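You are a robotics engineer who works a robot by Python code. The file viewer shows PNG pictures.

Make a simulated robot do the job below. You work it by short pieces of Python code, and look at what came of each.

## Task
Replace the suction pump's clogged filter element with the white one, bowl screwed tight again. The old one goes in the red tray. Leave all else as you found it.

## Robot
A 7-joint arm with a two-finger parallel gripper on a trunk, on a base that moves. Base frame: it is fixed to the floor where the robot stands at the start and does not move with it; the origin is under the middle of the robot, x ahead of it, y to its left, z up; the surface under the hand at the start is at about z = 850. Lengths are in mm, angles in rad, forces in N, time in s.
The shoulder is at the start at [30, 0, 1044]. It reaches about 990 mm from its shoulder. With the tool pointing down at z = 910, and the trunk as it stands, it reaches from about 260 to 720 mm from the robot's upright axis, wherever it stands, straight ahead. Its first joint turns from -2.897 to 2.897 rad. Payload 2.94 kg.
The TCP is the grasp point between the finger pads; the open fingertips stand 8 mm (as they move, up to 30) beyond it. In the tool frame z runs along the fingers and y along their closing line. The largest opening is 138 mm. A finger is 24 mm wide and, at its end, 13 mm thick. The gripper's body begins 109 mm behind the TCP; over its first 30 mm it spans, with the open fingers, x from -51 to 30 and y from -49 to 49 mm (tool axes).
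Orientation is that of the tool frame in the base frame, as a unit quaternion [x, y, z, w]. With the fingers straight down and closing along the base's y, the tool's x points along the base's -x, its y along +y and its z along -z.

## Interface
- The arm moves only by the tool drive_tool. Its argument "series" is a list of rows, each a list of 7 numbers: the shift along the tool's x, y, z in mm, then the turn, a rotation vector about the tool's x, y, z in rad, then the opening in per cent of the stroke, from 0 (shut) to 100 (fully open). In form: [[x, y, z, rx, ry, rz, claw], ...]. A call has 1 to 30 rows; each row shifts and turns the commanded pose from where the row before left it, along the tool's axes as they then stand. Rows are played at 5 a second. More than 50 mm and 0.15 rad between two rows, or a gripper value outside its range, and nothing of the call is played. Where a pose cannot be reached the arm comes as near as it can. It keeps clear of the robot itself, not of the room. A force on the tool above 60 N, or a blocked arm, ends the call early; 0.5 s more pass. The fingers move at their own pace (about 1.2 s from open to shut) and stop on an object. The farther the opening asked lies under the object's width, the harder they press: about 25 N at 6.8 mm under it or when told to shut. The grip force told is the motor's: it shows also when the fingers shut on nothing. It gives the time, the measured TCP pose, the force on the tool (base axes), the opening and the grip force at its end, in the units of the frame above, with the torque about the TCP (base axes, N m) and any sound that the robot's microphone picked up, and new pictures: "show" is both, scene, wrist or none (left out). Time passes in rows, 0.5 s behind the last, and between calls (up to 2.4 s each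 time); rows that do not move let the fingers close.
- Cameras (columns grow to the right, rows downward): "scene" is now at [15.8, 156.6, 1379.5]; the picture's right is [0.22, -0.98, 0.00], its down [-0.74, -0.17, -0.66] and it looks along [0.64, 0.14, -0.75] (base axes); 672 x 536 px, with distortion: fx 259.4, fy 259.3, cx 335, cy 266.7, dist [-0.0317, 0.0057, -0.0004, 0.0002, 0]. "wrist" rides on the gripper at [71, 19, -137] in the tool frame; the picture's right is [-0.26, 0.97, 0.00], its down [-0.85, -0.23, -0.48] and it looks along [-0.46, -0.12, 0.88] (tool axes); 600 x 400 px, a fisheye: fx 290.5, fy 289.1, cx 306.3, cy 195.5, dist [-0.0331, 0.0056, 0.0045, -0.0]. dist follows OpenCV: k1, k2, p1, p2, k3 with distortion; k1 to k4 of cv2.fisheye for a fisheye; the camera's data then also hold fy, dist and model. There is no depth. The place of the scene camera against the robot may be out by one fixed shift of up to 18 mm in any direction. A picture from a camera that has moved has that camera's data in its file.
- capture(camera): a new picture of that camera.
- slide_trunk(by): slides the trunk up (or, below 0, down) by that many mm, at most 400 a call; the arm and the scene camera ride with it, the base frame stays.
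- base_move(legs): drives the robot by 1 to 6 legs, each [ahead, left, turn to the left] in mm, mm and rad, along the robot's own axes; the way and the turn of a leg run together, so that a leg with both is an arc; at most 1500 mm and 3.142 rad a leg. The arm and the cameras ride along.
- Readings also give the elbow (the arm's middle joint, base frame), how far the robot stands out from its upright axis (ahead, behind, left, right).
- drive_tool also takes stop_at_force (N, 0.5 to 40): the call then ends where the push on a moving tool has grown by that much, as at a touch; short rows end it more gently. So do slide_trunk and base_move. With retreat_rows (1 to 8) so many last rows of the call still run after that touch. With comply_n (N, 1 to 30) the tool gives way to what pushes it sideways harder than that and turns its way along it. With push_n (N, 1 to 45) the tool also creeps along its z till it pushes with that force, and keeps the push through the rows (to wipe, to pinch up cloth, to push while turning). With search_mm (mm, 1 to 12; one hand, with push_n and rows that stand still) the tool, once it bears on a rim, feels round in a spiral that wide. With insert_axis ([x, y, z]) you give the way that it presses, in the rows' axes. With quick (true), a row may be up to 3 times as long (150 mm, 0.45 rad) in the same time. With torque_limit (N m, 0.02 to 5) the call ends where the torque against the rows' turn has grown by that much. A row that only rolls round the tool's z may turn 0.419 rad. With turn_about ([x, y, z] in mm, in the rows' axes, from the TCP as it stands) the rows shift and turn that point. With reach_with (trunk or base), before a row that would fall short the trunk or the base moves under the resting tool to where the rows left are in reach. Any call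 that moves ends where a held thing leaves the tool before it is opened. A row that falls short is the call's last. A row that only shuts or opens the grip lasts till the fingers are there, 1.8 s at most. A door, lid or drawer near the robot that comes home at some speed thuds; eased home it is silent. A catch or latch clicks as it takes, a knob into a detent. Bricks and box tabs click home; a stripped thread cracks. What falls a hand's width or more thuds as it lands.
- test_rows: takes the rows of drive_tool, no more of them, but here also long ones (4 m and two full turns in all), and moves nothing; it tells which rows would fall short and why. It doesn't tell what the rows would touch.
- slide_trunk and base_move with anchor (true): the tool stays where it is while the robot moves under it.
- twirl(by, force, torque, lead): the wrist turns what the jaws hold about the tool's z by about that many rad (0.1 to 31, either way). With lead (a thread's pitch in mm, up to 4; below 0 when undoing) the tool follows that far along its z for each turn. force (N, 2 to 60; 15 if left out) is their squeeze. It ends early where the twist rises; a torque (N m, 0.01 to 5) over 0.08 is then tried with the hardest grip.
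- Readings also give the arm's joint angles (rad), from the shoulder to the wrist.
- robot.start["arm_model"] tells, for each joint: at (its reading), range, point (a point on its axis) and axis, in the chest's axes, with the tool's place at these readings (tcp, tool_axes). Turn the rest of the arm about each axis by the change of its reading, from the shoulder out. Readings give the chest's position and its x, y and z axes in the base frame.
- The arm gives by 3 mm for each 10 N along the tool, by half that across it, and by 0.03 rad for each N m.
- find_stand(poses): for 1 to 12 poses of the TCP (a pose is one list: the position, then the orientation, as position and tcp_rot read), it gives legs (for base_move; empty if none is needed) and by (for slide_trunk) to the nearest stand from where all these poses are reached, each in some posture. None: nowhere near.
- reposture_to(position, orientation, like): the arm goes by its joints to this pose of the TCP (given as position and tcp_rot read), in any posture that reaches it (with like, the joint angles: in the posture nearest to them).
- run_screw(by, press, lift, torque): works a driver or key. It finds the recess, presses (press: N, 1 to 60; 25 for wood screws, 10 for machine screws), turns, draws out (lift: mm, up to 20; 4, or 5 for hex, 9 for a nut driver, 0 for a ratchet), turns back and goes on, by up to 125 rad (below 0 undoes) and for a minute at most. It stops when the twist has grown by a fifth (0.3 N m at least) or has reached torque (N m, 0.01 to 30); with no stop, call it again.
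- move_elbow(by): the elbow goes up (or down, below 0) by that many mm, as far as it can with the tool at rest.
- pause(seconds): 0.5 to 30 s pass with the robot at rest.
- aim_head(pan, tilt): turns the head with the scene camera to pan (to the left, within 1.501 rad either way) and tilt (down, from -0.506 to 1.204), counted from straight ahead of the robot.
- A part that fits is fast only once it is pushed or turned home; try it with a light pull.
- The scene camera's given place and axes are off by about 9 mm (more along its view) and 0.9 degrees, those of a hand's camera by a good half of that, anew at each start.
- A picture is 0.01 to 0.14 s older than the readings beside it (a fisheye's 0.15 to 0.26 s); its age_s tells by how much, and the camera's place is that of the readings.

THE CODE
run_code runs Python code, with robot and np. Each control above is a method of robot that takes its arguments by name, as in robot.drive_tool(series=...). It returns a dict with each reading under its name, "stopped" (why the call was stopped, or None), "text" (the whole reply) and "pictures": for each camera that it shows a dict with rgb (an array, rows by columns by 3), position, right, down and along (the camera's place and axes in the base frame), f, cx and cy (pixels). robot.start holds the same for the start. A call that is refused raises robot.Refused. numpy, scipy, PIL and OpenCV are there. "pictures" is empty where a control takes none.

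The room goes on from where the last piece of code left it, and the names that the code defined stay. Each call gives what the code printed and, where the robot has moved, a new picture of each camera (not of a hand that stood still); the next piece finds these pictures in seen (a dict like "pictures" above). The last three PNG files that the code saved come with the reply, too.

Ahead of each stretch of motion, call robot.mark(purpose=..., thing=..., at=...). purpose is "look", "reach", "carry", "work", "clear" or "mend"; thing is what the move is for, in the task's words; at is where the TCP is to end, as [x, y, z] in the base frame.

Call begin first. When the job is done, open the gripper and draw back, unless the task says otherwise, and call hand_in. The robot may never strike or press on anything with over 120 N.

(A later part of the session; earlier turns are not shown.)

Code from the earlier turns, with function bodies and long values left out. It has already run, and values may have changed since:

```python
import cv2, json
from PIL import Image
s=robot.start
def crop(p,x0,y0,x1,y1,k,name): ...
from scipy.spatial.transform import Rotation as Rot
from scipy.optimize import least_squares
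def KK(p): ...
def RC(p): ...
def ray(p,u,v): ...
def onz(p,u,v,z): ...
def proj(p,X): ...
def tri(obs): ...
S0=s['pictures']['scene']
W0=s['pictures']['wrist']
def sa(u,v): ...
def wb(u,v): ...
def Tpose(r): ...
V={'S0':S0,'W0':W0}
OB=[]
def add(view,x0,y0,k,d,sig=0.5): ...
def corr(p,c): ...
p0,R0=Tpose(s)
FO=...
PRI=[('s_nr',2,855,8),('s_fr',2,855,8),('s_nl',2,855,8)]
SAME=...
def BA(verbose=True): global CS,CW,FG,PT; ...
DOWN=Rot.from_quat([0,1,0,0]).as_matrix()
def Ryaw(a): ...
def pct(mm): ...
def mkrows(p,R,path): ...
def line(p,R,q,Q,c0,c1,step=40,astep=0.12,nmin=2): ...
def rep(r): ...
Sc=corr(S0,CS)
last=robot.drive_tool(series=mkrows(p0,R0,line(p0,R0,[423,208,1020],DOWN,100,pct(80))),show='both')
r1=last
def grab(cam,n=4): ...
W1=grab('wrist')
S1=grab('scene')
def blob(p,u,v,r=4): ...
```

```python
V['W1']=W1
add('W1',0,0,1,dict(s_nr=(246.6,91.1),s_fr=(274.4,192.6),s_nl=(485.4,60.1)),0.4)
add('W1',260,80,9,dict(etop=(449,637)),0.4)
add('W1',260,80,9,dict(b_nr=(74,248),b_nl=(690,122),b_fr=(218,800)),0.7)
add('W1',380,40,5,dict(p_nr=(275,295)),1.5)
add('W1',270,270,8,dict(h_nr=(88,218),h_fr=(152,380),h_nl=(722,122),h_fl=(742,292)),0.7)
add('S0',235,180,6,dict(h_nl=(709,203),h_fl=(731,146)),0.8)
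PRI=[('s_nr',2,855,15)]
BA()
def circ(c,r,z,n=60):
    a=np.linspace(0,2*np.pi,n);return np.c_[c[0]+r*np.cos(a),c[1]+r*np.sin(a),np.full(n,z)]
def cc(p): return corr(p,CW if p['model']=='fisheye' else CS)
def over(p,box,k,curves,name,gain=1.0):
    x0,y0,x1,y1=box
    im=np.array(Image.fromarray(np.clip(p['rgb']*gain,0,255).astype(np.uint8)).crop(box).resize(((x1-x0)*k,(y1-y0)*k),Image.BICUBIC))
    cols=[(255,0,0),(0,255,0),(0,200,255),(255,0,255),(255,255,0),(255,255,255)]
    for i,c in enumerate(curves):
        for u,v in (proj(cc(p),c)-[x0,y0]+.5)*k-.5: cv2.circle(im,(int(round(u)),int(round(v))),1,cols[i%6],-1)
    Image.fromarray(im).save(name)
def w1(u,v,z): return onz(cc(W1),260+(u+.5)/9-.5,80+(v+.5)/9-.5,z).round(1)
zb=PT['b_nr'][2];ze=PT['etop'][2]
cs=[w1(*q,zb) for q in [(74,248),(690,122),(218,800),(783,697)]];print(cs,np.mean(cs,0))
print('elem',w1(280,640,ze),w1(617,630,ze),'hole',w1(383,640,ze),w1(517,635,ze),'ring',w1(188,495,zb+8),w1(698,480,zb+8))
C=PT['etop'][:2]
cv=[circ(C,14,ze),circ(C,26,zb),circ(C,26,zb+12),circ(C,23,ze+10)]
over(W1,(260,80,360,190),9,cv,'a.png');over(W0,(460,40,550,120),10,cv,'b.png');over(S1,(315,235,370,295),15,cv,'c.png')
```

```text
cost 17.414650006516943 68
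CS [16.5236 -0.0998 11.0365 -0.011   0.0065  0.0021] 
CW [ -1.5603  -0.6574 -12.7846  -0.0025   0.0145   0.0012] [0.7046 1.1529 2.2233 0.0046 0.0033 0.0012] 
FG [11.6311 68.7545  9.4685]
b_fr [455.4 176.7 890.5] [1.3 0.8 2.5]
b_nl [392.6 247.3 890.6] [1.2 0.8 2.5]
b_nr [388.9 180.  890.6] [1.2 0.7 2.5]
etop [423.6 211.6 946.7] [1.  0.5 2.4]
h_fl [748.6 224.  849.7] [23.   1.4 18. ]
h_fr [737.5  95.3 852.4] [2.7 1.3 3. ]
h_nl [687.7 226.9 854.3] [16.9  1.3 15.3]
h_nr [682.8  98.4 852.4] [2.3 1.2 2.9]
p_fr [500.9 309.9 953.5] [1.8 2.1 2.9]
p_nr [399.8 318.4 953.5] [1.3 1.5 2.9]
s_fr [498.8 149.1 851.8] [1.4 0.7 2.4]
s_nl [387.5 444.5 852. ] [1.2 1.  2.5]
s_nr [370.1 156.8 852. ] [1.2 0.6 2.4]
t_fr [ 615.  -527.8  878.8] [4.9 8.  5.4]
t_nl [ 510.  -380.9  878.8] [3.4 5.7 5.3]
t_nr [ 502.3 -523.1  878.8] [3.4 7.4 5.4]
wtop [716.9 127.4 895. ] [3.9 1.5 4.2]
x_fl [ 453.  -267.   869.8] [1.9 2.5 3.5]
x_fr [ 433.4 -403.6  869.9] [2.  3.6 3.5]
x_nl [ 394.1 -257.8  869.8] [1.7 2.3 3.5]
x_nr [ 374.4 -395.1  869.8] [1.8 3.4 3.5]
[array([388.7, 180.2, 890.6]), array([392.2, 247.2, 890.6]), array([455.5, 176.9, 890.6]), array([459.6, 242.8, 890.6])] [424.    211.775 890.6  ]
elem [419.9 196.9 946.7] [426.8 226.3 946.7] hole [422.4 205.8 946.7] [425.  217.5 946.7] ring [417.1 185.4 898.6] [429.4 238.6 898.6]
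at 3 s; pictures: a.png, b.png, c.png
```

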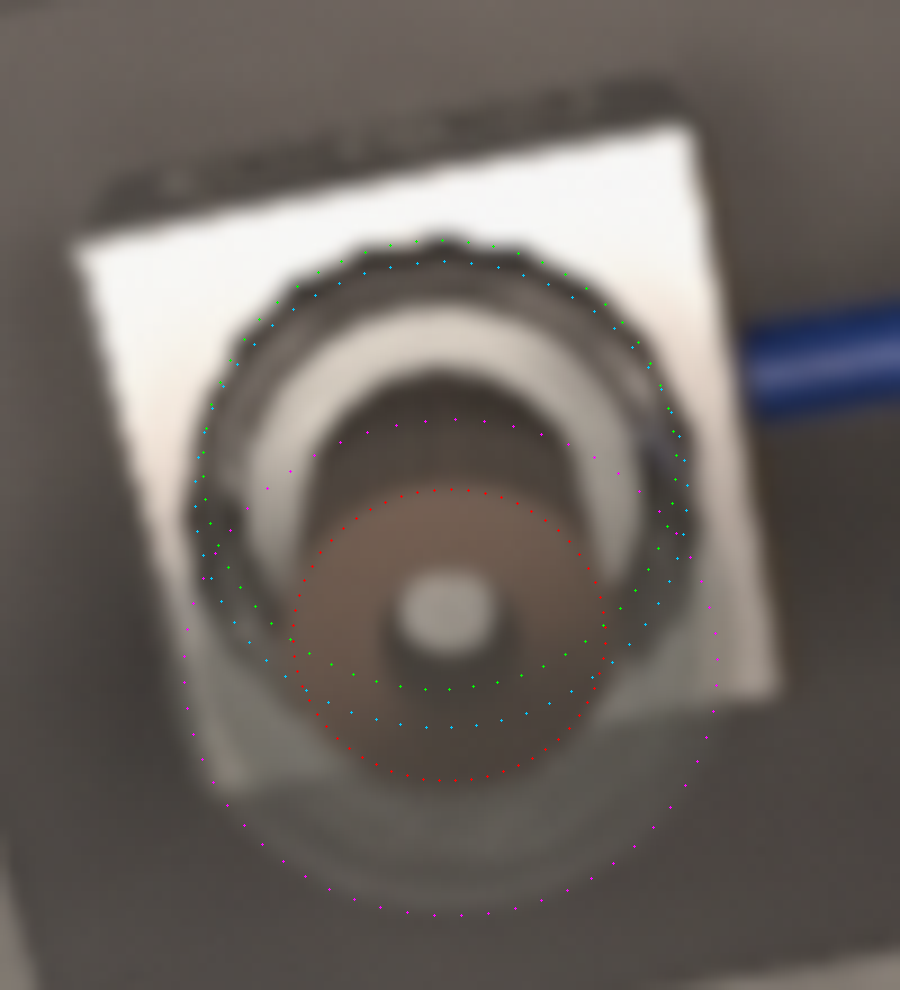

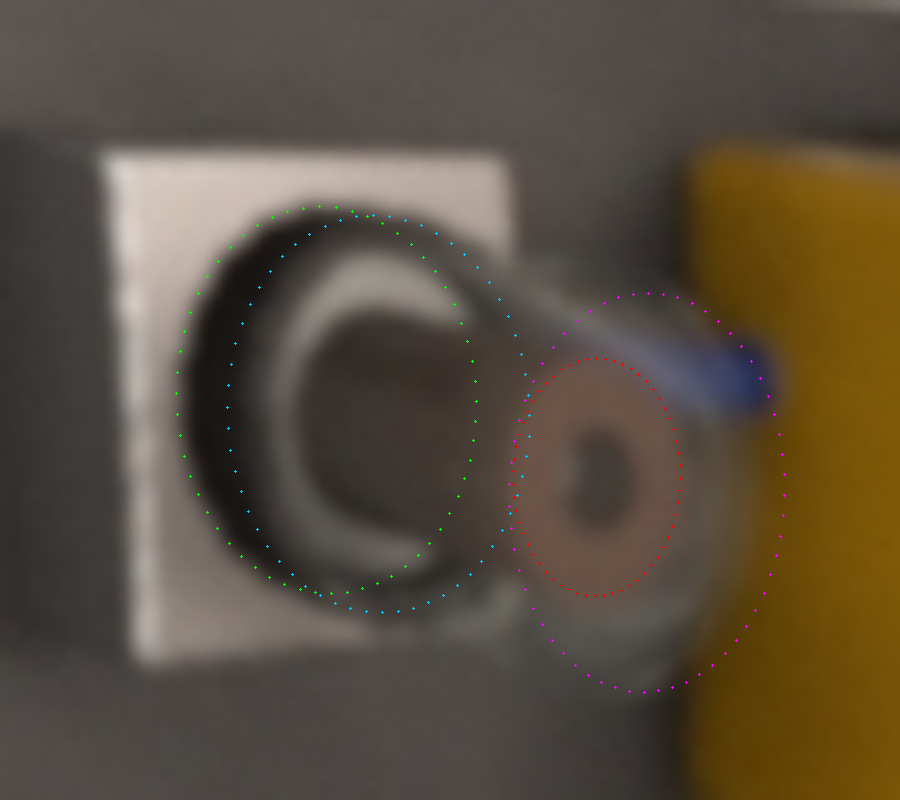

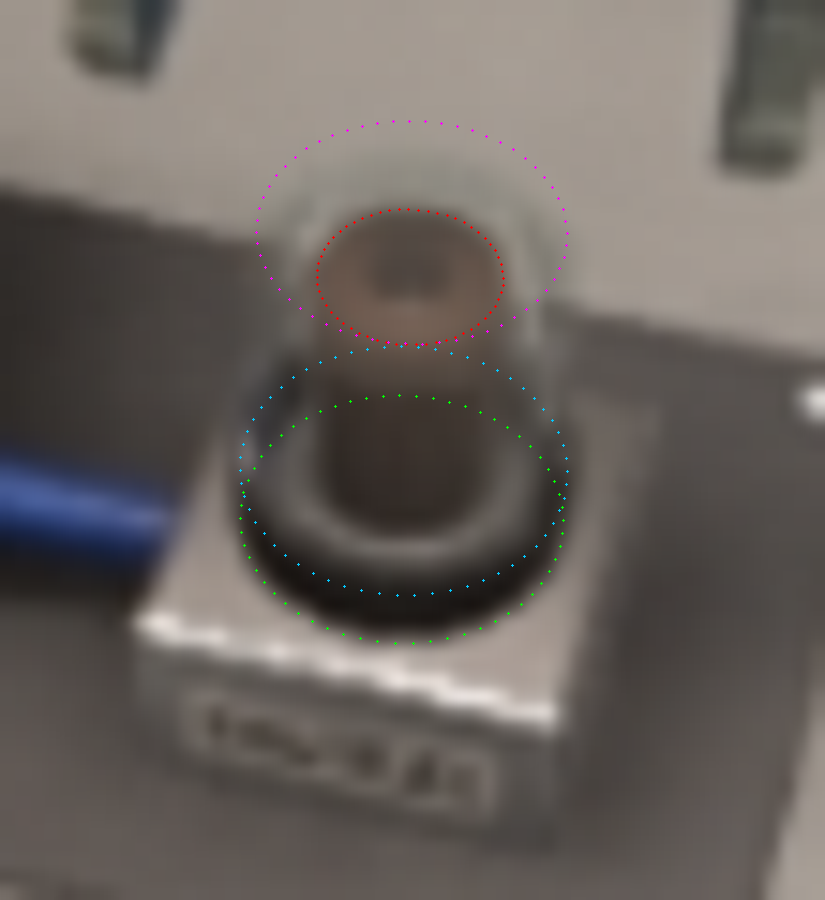

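```python
p1,R1=Tpose(r1)
def fitfing(obs,ho,prior=True):
    def f(x):
        r=[]
        for P,p,R,a,b,u,v in obs: r+=list(proj(cc(P),p+R@(np.array([x[0]*a+x[3],x[1]*b+x[4],x[2]])))[0]-[u,v])
        return np.r_[r,(x[0]-FG[0])/.3,(x[1]-ho)/1,x[3]/.5,x[4]/.5]
    o=least_squares(f,[11.6,ho,20,0,0]);print(o.x.round(1),o.fun.round(1))
def q4(u,v): return (200+(u+.5)/4-.5,40+(v+.5)/4-.5)
def q5(u,v): return (235+(u+.5)/5-.5,100+(v+.5)/5-.5)
fitfing([(W1,p1,R1,1,1,*q4(645,418)),(W1,p1,R1,-1,1,*q4(654,540)),(W1,p1,R1,1,-1,*q4(178,538)),(W1,p1,R1,-1,-1,*q4(224,652)),(S1,p1,R1,1,-1,*q5(640,727)),(S1,p1,R1,1,1,*q5(453,699))],39.1)
def pads(p,R,ho,zt,L=28):
    out=[]
    for b in(1,-1):
        t=np.linspace(0,1,8)[:,None]
        c=np.array([[11.6,b*ho,zt],[-11.6,b*ho,zt],[-11.6,b*ho,zt-L],[11.6,b*ho,zt-L],[11.6,b*ho,zt]])
        out.append(p+np.vstack([c[i]+(c[i+1]-c[i])*t for i in range(4)])@R.T)
    return out
over(W1,(170,120,450,290),4,pads(p1,R1,39.1,26),'a.png');over(S1,(300,180,390,260),10,pads(p1,R1,39.1,26),'b.png')
```

```text
[11.5 39.4 28.  -0.1  0.3] [-2.   0.4  1.9  0.9 -0.3 -0.6 -0.6 -0.6 -0.7  0.1 -0.2  0.2 -0.5  0.3
 -0.2  0.6]
at 3 s; pictures: a.png, b.png
```

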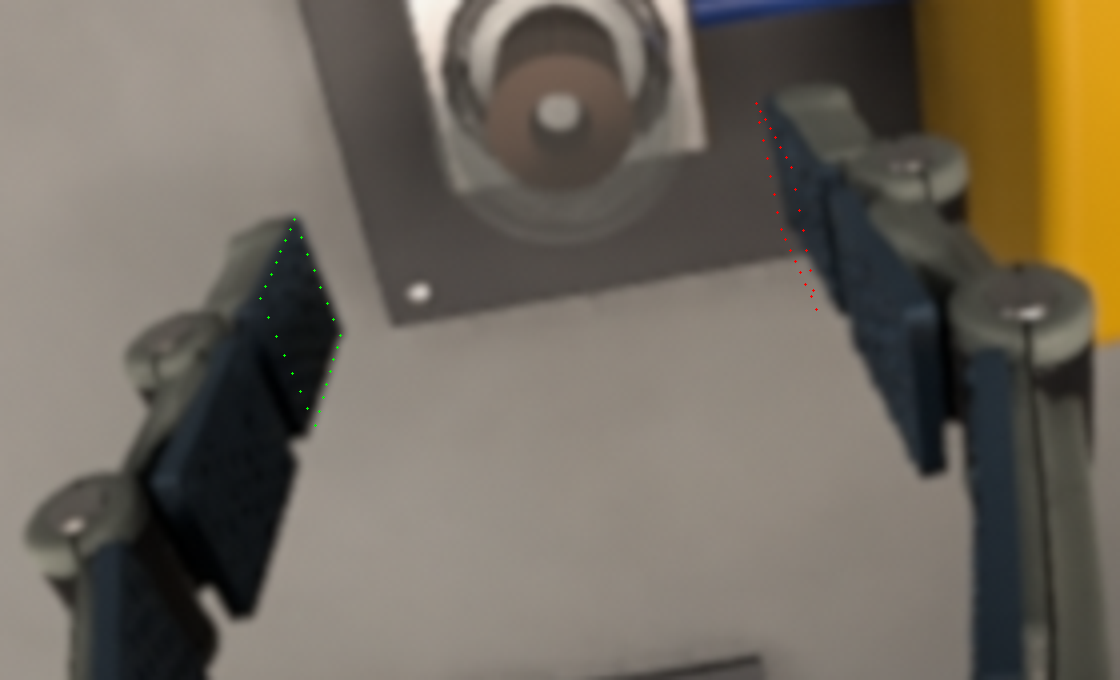

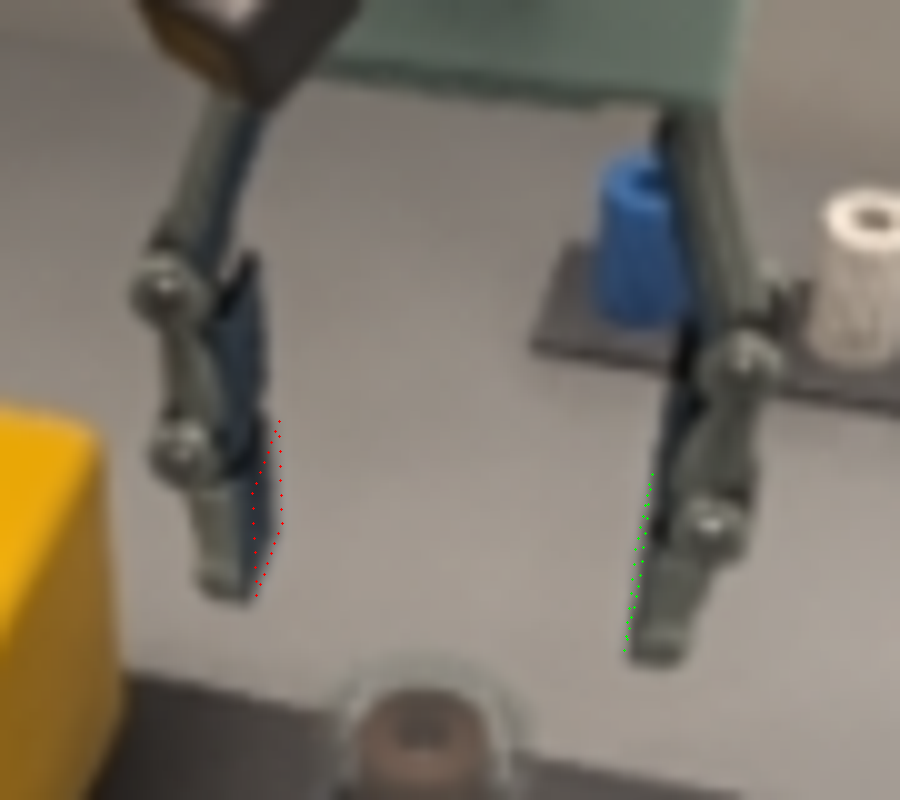

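```python
C=np.array([423.8,211.7])
def go(q,Q,c1,c0=None,step=40,show='both',extra=0,**kw):
    global last
    p,R=Tpose(last)
    if c0 is None: c0=c1
    path=line(p,R,q,Q,c0,c1,step=step); path+= [path[-1]]*extra
    last=robot.drive_tool(series=mkrows(p,R,path),**kw);rep(last);return last
robot.mark(purpose='reach',thing='filter bowl',at=[*C,946])
r2=go([*C,946],DOWN,pct(62),pct(80),step=22)
W2=grab('wrist');S2=grab('scene')
cv=[circ(C,15,ze),circ(C,26,zb),circ(C,26,zb+12),circ(C,23,952),circ(C,6,ze)]
over(W2,(225,110,395,280),6,cv,'a.png');over(S2,(305,215,380,295),12,cv,'b.png');crop(W2,190,60,430,280,4,'c.png')
```

```text
{'stopped': None, 'clock': 4.3, 'position': [424.5, 213.3, 945.9], 'tcp_rot': [0.001, 1.0, 0.002, 0.0], 'ft_force': [-0.8, 1.1, 0.2], 'wrist_torque': [0.0, 0.01, 0.0], 'opening': 63.2, 'grasp_force': 0.0, 'joint angles': [-0.305, 0.291, 0.22, 1.859, -0.07, 0.995, 0.553], "joints allow a turn about the tool's z of": [2.618, -4.363], 'trunk travel left (down, up)': [-264.0, 189.0], 'robot x, y, heading': [-2.3, -2.5, -0.001], 'chest position': [-0.3, -0.1, 1043.4]}
at 4 s; pictures: scene, wrist, a.png, b.png, c.png
```

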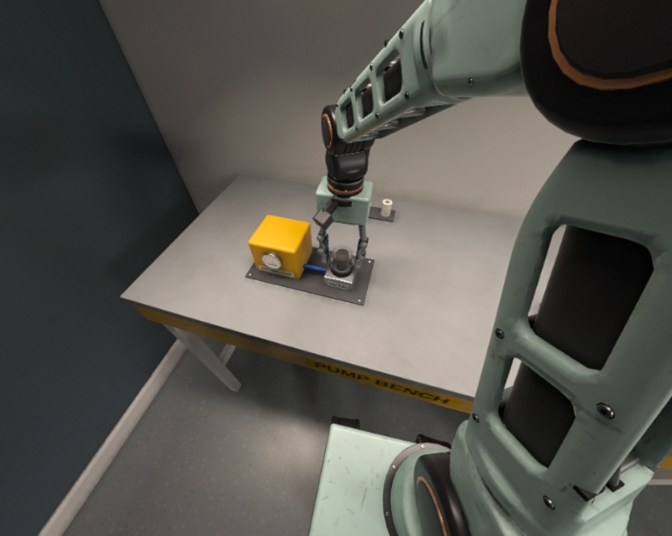

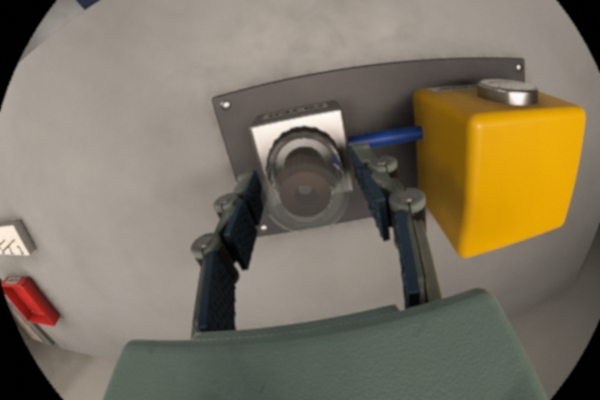

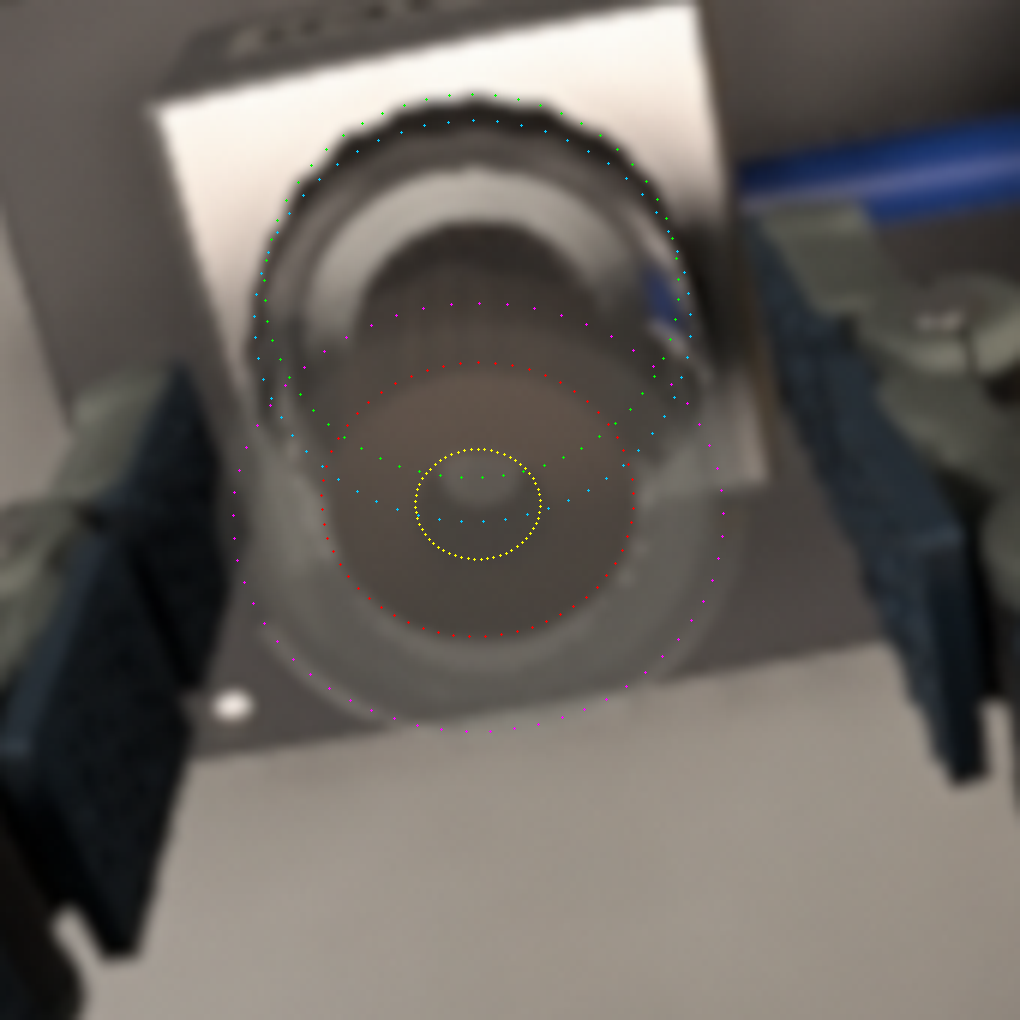

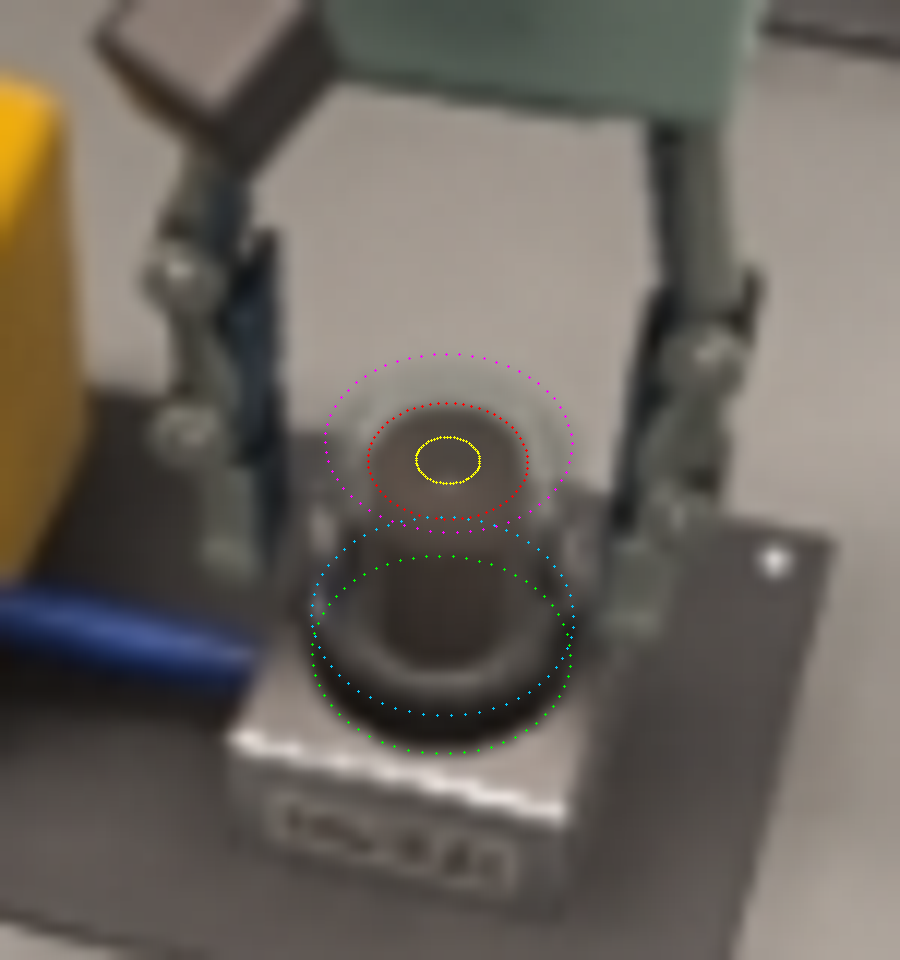

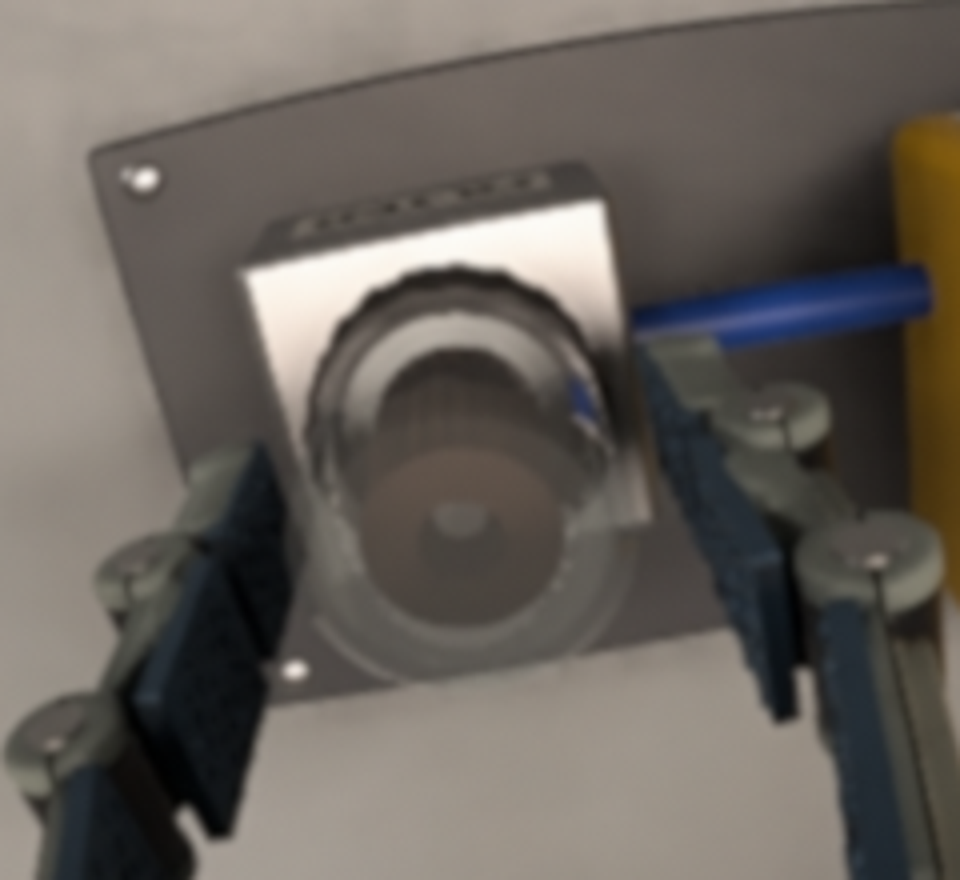

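```python
V['W2']=W2
add('W2',0,0,1,dict(s_nr=(225.0,104.4),s_fr=blob(W2,263,227),s_nl=blob(W2,518,67)),0.5)
add('W2',225,110,6,dict(b_nr=(153,108),b_nl=(695,2),etop=(478,503)),0.7)
BA()
robot.mark(purpose='reach',thing='filter bowl',at=[*C,946])
p,R=Tpose(last)
q=np.array([424.0,211.8,945.9])
last=robot.drive_tool(series=mkrows(p,R,[(q,DOWN,pct(54)),(q,DOWN,pct(42)),(q,DOWN,pct(42)),(q,DOWN,pct(42))]),show='both');rep(last)
```

```text
cost 24.074084172595043 80
CS [15.6911  2.811  11.3946 -0.0046  0.008   0.0016] 
CW [ -1.9823  -1.68   -13.4089  -0.0094   0.0167   0.0017] [0.5545 1.0173 2.2117 0.003  0.0024 0.0011] 
FG [11.681  68.8483  9.1126]
b_fr [456.5 176.8 890.9] [1.2 0.8 2.5]
b_nl [394.  247.2 890.9] [1.  0.5 2.5]
b_nr [389.8 180.5 890.9] [1.  0.6 2.4]
etop [424.  211.7 947.1] [0.9 0.4 2.3]
h_fl [752.4 224.2 850.5] [23.4  1.4 18.1]
h_fr [739.5  95.5 854.4] [2.5 1.2 2.8]
h_nl [690.3 227.1 855.4] [17.1  1.2 15.2]
h_nr [684.3  98.5 854.4] [2.2 1.1 2.8]
p_fr [501.5 310.3 954.4] [1.8 2.1 2.8]
p_nr [400.1 318.2 954.4] [1.3 1.5 2.8]
s_fr [500.2 149.2 852.4] [1.1 0.6 2.3]
s_nl [389.  444.4 852.5] [1.  0.9 2.4]
s_nr [371.3 157.  852.5] [1.  0.5 2.3]
t_fr [ 617.8 -530.2  878.8] [4.9 8.  5.3]
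t_nl [ 511.8 -381.9  878.8] [3.3 5.7 5.3]
t_nr [ 504.1 -524.4  878.9] [3.4 7.4 5.3]
wtop [717.5 127.5 898. ] [3.8 1.4 4. ]
x_fl [ 454.7 -267.7  869.5] [1.7 2.5 3.4]
x_fr [ 435.  -404.5  869.5] [1.7 3.6 3.5]
x_nl [ 395.5 -258.2  869.4] [1.5 2.3 3.5]
x_nr [ 375.8 -395.6  869.4] [1.6 3.4 3.5]
{'stopped': None, 'clock': 5.4, 'position': [423.4, 211.6, 946.2], 'tcp_rot': [-0.001, 1.0, 0.001, 0.002], 'ft_force': [0.6, 0.2, -0.4], 'mean force': [0.25, 0.86, 0.0], 'wrist_torque': [0.1, 0.04, -0.01], 'opening': 51.2, 'grasp_force': 20.4, 'joint angles': [-0.307, 0.288, 0.22, 1.864, -0.075, 0.995, 0.559], "joints allow a turn about the tool's z of": [2.618, -4.363], 'trunk travel left (down, up)': [-264.0, 189.0], 'robot x, y, heading': [-2.3, -2.5, -0.001], 'chest position': [-0.4, -0.0, 1043.4]}
at 5 s; pictures: scene, wrist
```

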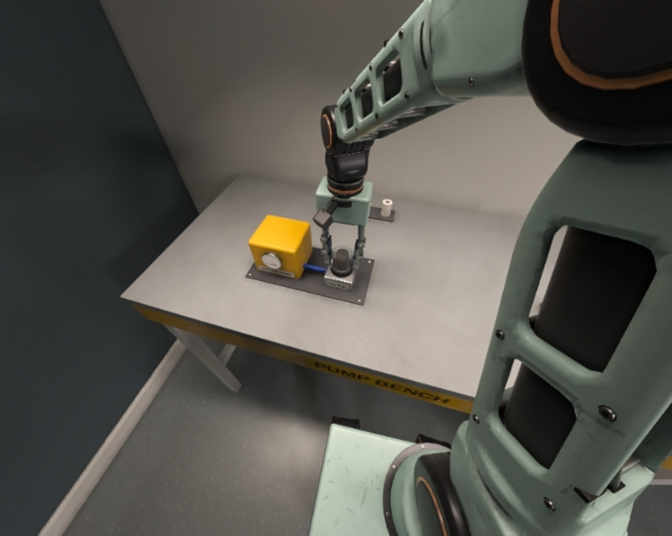

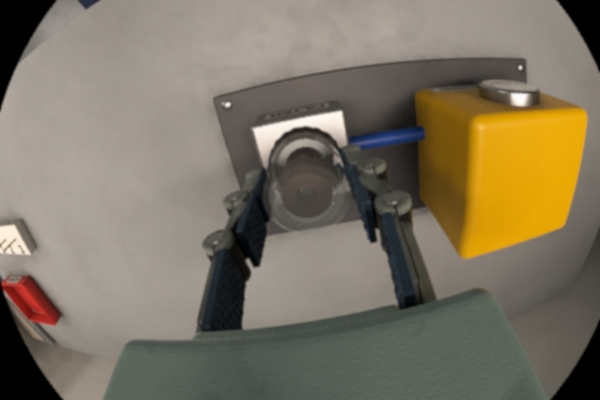

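```python
W3=grab('wrist');r3=last
robot.mark(purpose='work',thing='filter bowl',at=[423.5,211.6,946])
last=robot.drive_tool(series=[[0,0,0,0,0,0,pct(30)]]+[[0,0,-0.02,0,0,-0.05,pct(30)]]*3,torque_limit=2.0,show='wrist');rep(last);print(last['text'])
W4=grab('wrist')
crop(W3,225,100,395,270,5,'a.png');crop(W4,225,100,395,270,5,'b.png')
```

```text
{'stopped': None, 'clock': 6.6, 'position': [423.7, 211.5, 946.2], 'tcp_rot': [-0.071, 0.997, 0.001, 0.002], 'ft_force': [0.6, 0.8, -0.1], 'wrist_torque': [-0.02, 0.0, -0.28], 'opening': 51.2, 'grasp_force': 20.4, 'joint angles': [-0.288, 0.29, 0.241, 1.864, -0.08, 0.995, 0.422], "joints allow a turn about the tool's z of": [2.793, -4.189], 'trunk travel left (down, up)': [-264.0, 189.0], 'robot x, y, heading': [-2.3, -2.5, -0.001], 'chest position': [-0.4, -0.1, 1043.4]}
clock: 6.6
position: [423.7, 211.5, 946.2]
tcp_rot: [-0.071, 0.997, 0.001, 0.002]
ft_force: [0.6, 0.8, -0.1]
wrist_torque: [-0.02, 0.0, -0.28]
opening: 51.2
grasp_force: 20.4
joint angles: [-0.288, 0.29, 0.241, 1.864, -0.08, 0.995, 0.422]
elbow: [154.6, 44.0, 1380.9]
joints allow a turn about the tool's z of: [2.793, -4.189]
trunk travel left (down, up): [-264.0, 189.0]
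robot x, y, heading: [-2.3, -2.5, -0.001]
stands out: [475.0, 283.0, 283.0, 283.0]
chest position: [-0.4, -0.1, 1043.4]
chest axes: [[1.0, -0.0001, 0.0], [0.0001, 1.0, 0.0], [0.0, 0.0, 1.0]]
head pan, tilt: [0.222, 0.853]
at 7 s; pictures: scene, wrist, a.png, b.png
```

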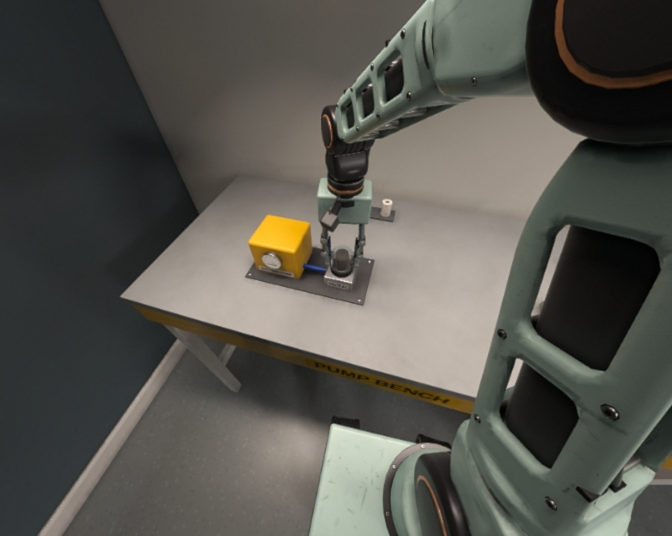

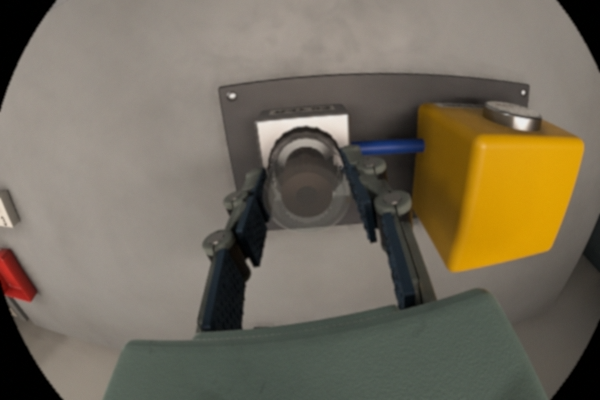

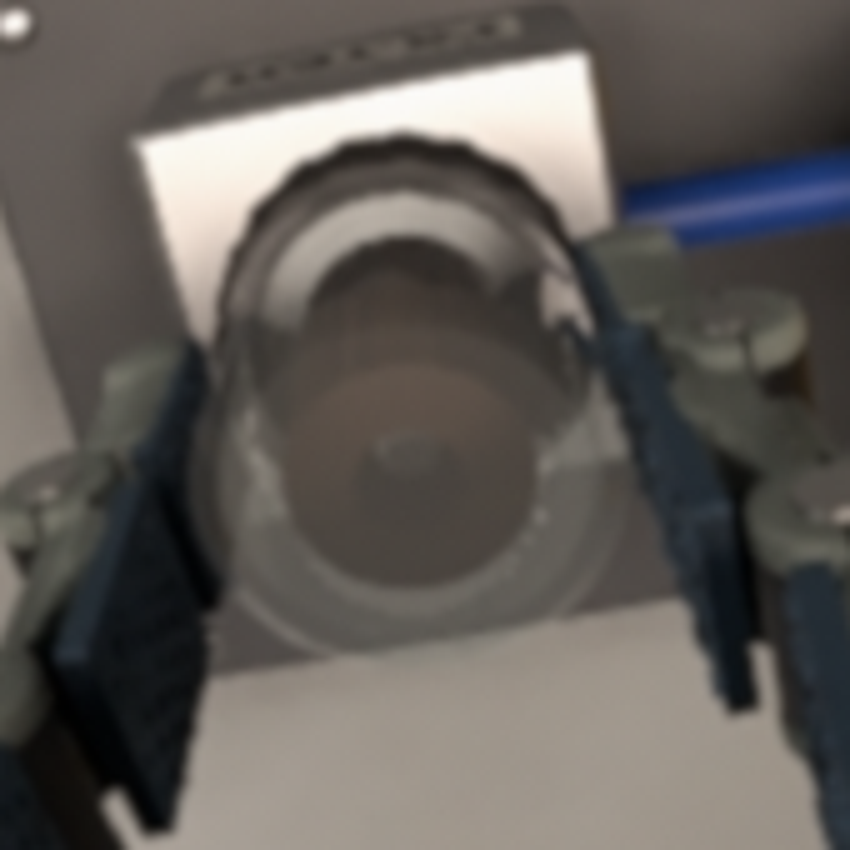

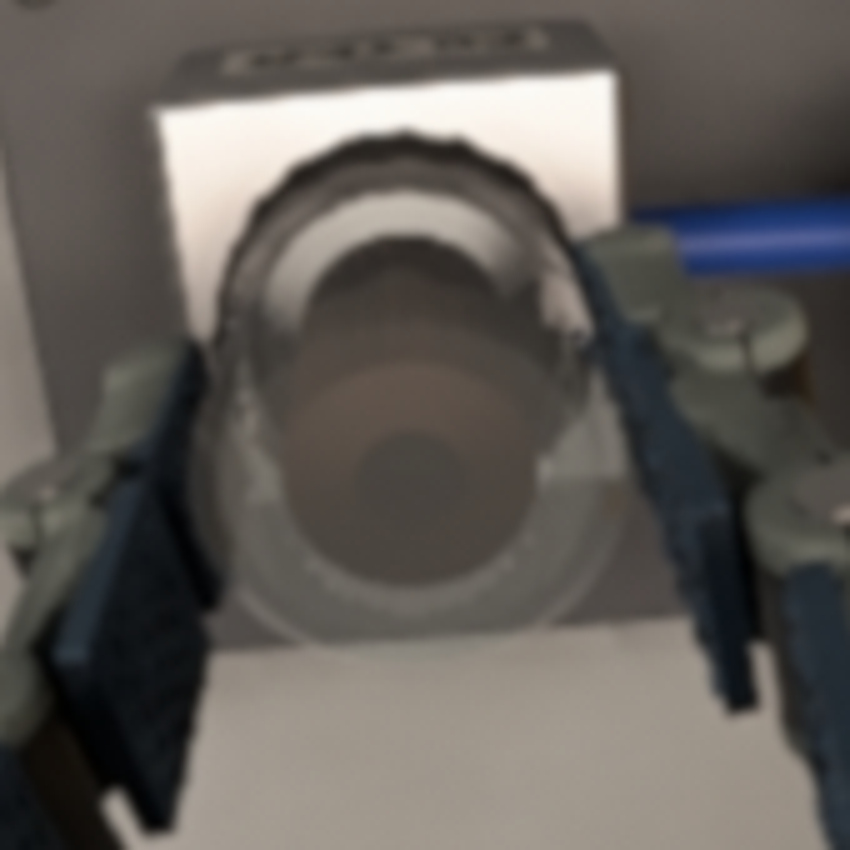

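```python
robot.mark(purpose='work',thing='filter bowl',at=[423.7,211.5,952])
last=robot.twirl(by=-19,force=20,torque=0.8,lead=-3);print(last['text'])
W5=grab('wrist');S5=grab('scene');r5=last
crop(W5,225,100,395,270,5,'a.png');crop(S5,305,215,380,295,12,'b.png')
```

```text
clock: 32.0
position: [422.3, 209.4, 957.6]
tcp_rot: [0.91, 0.414, -0.003, -0.002]
ft_force: [-0.4, -0.3, 0.2]
wrist_torque: [0.02, 0.03, 0.0]
opening: 51.2
grasp_force: 24.7
joint angles: [0.476, 0.62, 1.307, 1.841, -0.639, 1.201, -2.955]
elbow: [237.7, -70.4, 1332.7]
trunk travel left (down, up): [-264.0, 189.0]
robot x, y, heading: [-2.3, -2.5, -0.001]
stands out: [509.0, 283.0, 283.0, 283.0]
chest position: [-0.4, -0.1, 1043.3]
chest axes: [[1.0, 0.0, 0.0], [0.0, 1.0, 0.0], [0.0, 0.0, 1.0]]
head pan, tilt: [0.222, 0.853]
fingers rolled: -13.265
strokes: 5
stopped: it has come off its thread and is still held
at 32 s; pictures: scene, wrist, a.png, b.png
```

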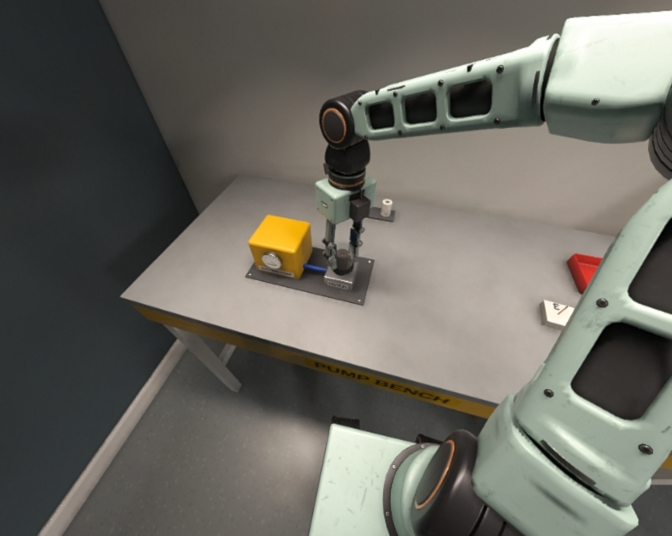

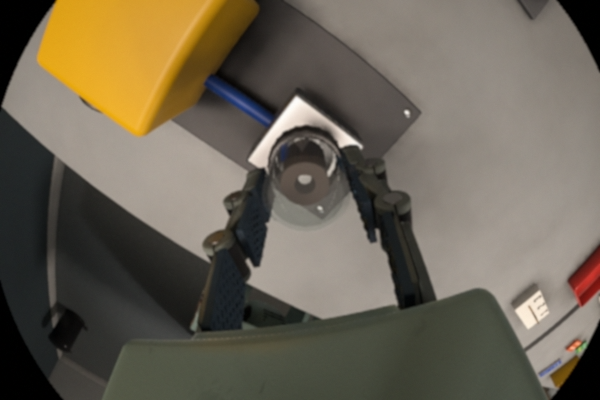

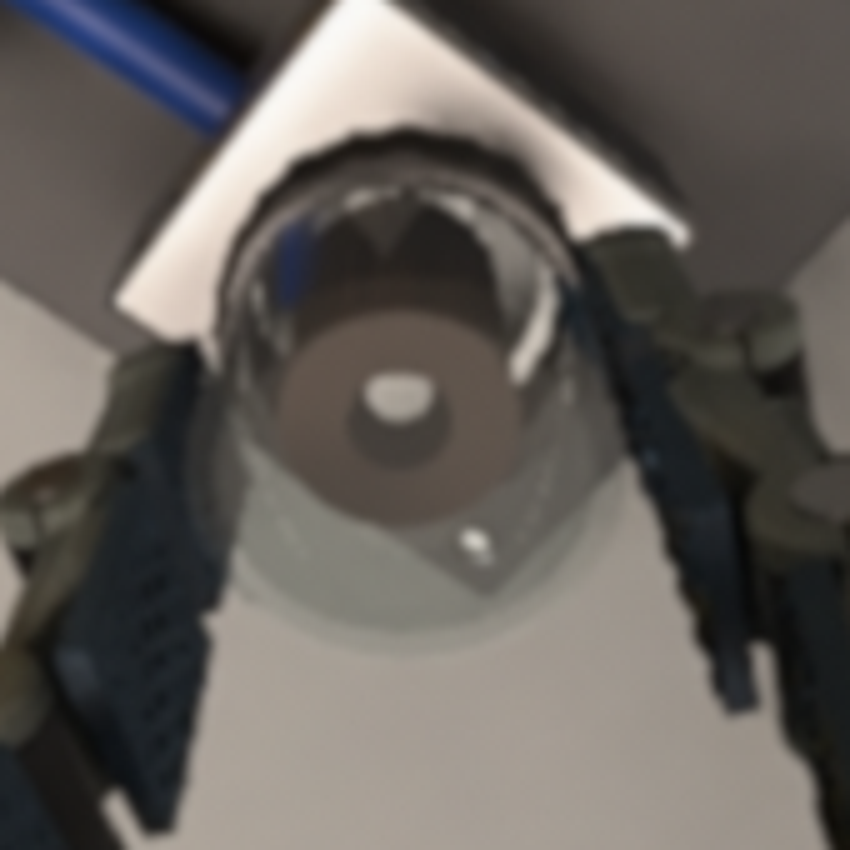

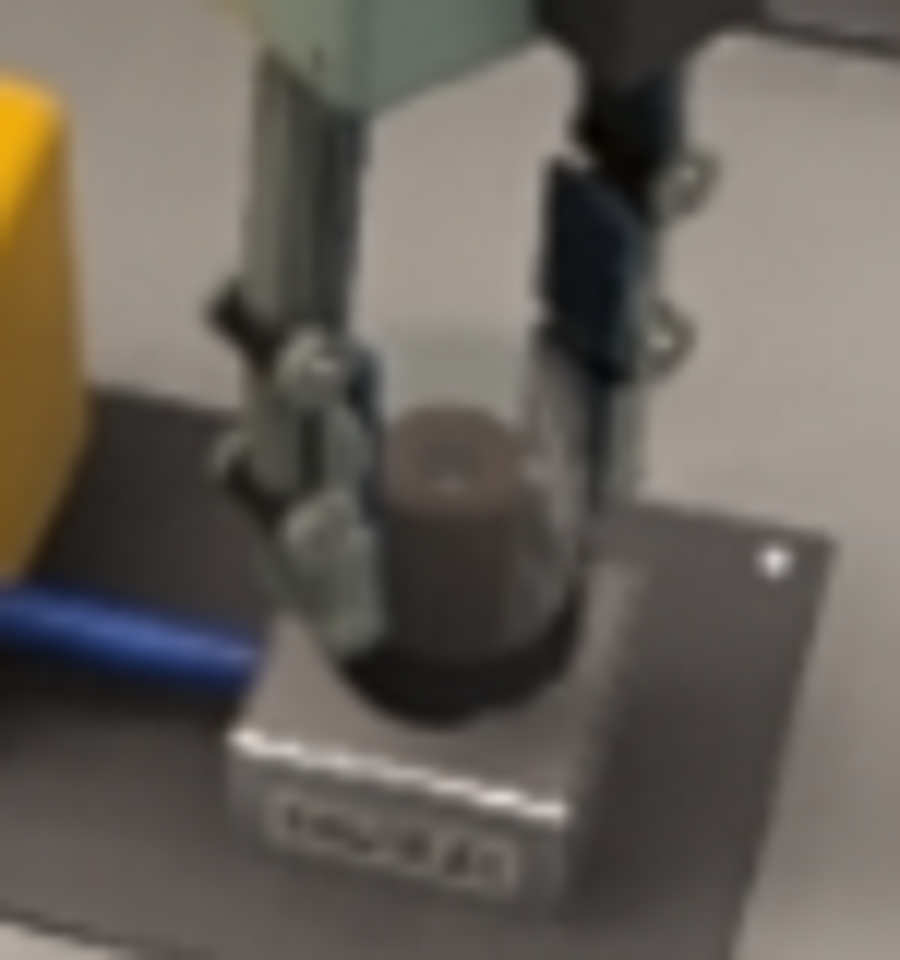

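```python
V['W5']=W5
add('W5',0,0,1,dict(s_fr=blob(W5,407,113)),0.6)
add('W5',225,100,5,dict(etop=(400,418)),0.4)
add('W5',225,100,5,dict(b_nl=(113,301),b_fr=(693,238),s_nr=(474,543)),0.8)
BA()
robot.mark(purpose='carry',thing='filter bowl',at=[422.3,209.4,1047])
last=robot.slide_trunk(by=90,stop_at_force=10);rep(last)
W6=grab('wrist');S6=grab('scene');r6=last
crop(W6,225,70,395,250,5,'a.png');crop(S6,305,215,380,315,10,'b.png')
```

```text
cost 29.429536040896746 90
CS [14.2515  1.676  11.2478 -0.0069  0.0107  0.0021] 
CW [ -1.8747  -1.3071 -14.199   -0.0069   0.014    0.0018] [0.4449 0.989  1.7493 0.0025 0.002  0.001 ] 
FG [11.728  69.1605  9.2157]
b_fr [454.7 175.9 892.3] [0.5 0.5 2. ]
b_nl [393.2 246.7 892.1] [0.4 0.4 2. ]
b_nr [388.9 180.2 892.1] [0.4 0.4 2. ]
etop [423.8 211.4 946.8] [0.2 0.2 1.9]
h_fl [753.3 223.2 848.7] [23.5  1.3 18.2]
h_fr [738.3  94.5 854.4] [2.2 1.1 2.6]
h_nl [690.4 226.3 854.3] [17.1  1.2 15.3]
h_nr [683.2  97.6 854.4] [1.9 1.  2.6]
p_fr [501.1 309.7 954.4] [1.6 2.  2.5]
p_nr [399.7 318.1 954.4] [1.  1.4 2.5]
s_fr [499.3 148.5 853. ] [0.4 0.4 2. ]
s_nl [388.4 443.8 853.1] [0.5 0.8 2. ]
s_nr [370.4 156.5 853.1] [0.4 0.3 2. ]
t_fr [ 616.2 -531.4  879.6] [4.8 7.9 5.3]
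t_nl [ 510.4 -382.7  879.6] [3.2 5.6 5.3]
t_nr [ 502.6 -525.7  879.7] [3.3 7.3 5.3]
wtop [716.5 126.5 897.8] [3.6 1.3 3.7]
x_fl [ 453.2 -268.2  870.5] [1.4 2.4 3.4]
x_fr [ 433.5 -405.2  870.6] [1.4 3.5 3.4]
x_nl [ 394.2 -258.6  870.5] [1.1 2.3 3.4]
x_nr [ 374.3 -396.3  870.5] [1.2 3.3 3.4]
{'stopped': None, 'clock': 38.1, 'position': [422.4, 210.2, 1048.4], 'tcp_rot': [0.91, 0.414, -0.002, -0.003], 'ft_force': [0.4, 0.1, -0.5], 'wrist_torque': [0.01, 0.0, -0.01], 'opening': 51.2, 'grasp_force': 24.5, 'joint angles': [0.48, 0.621, 1.312, 1.84, -0.639, 1.206, -2.955], 'trunk travel left (down, up)': [-354.0, 99.0], 'robot x, y, heading': [-2.3, -2.5, -0.001], 'chest position': [-0.6, 0.8, 1132.2]}
at 38 s; pictures: scene, wrist, a.png, b.png
```

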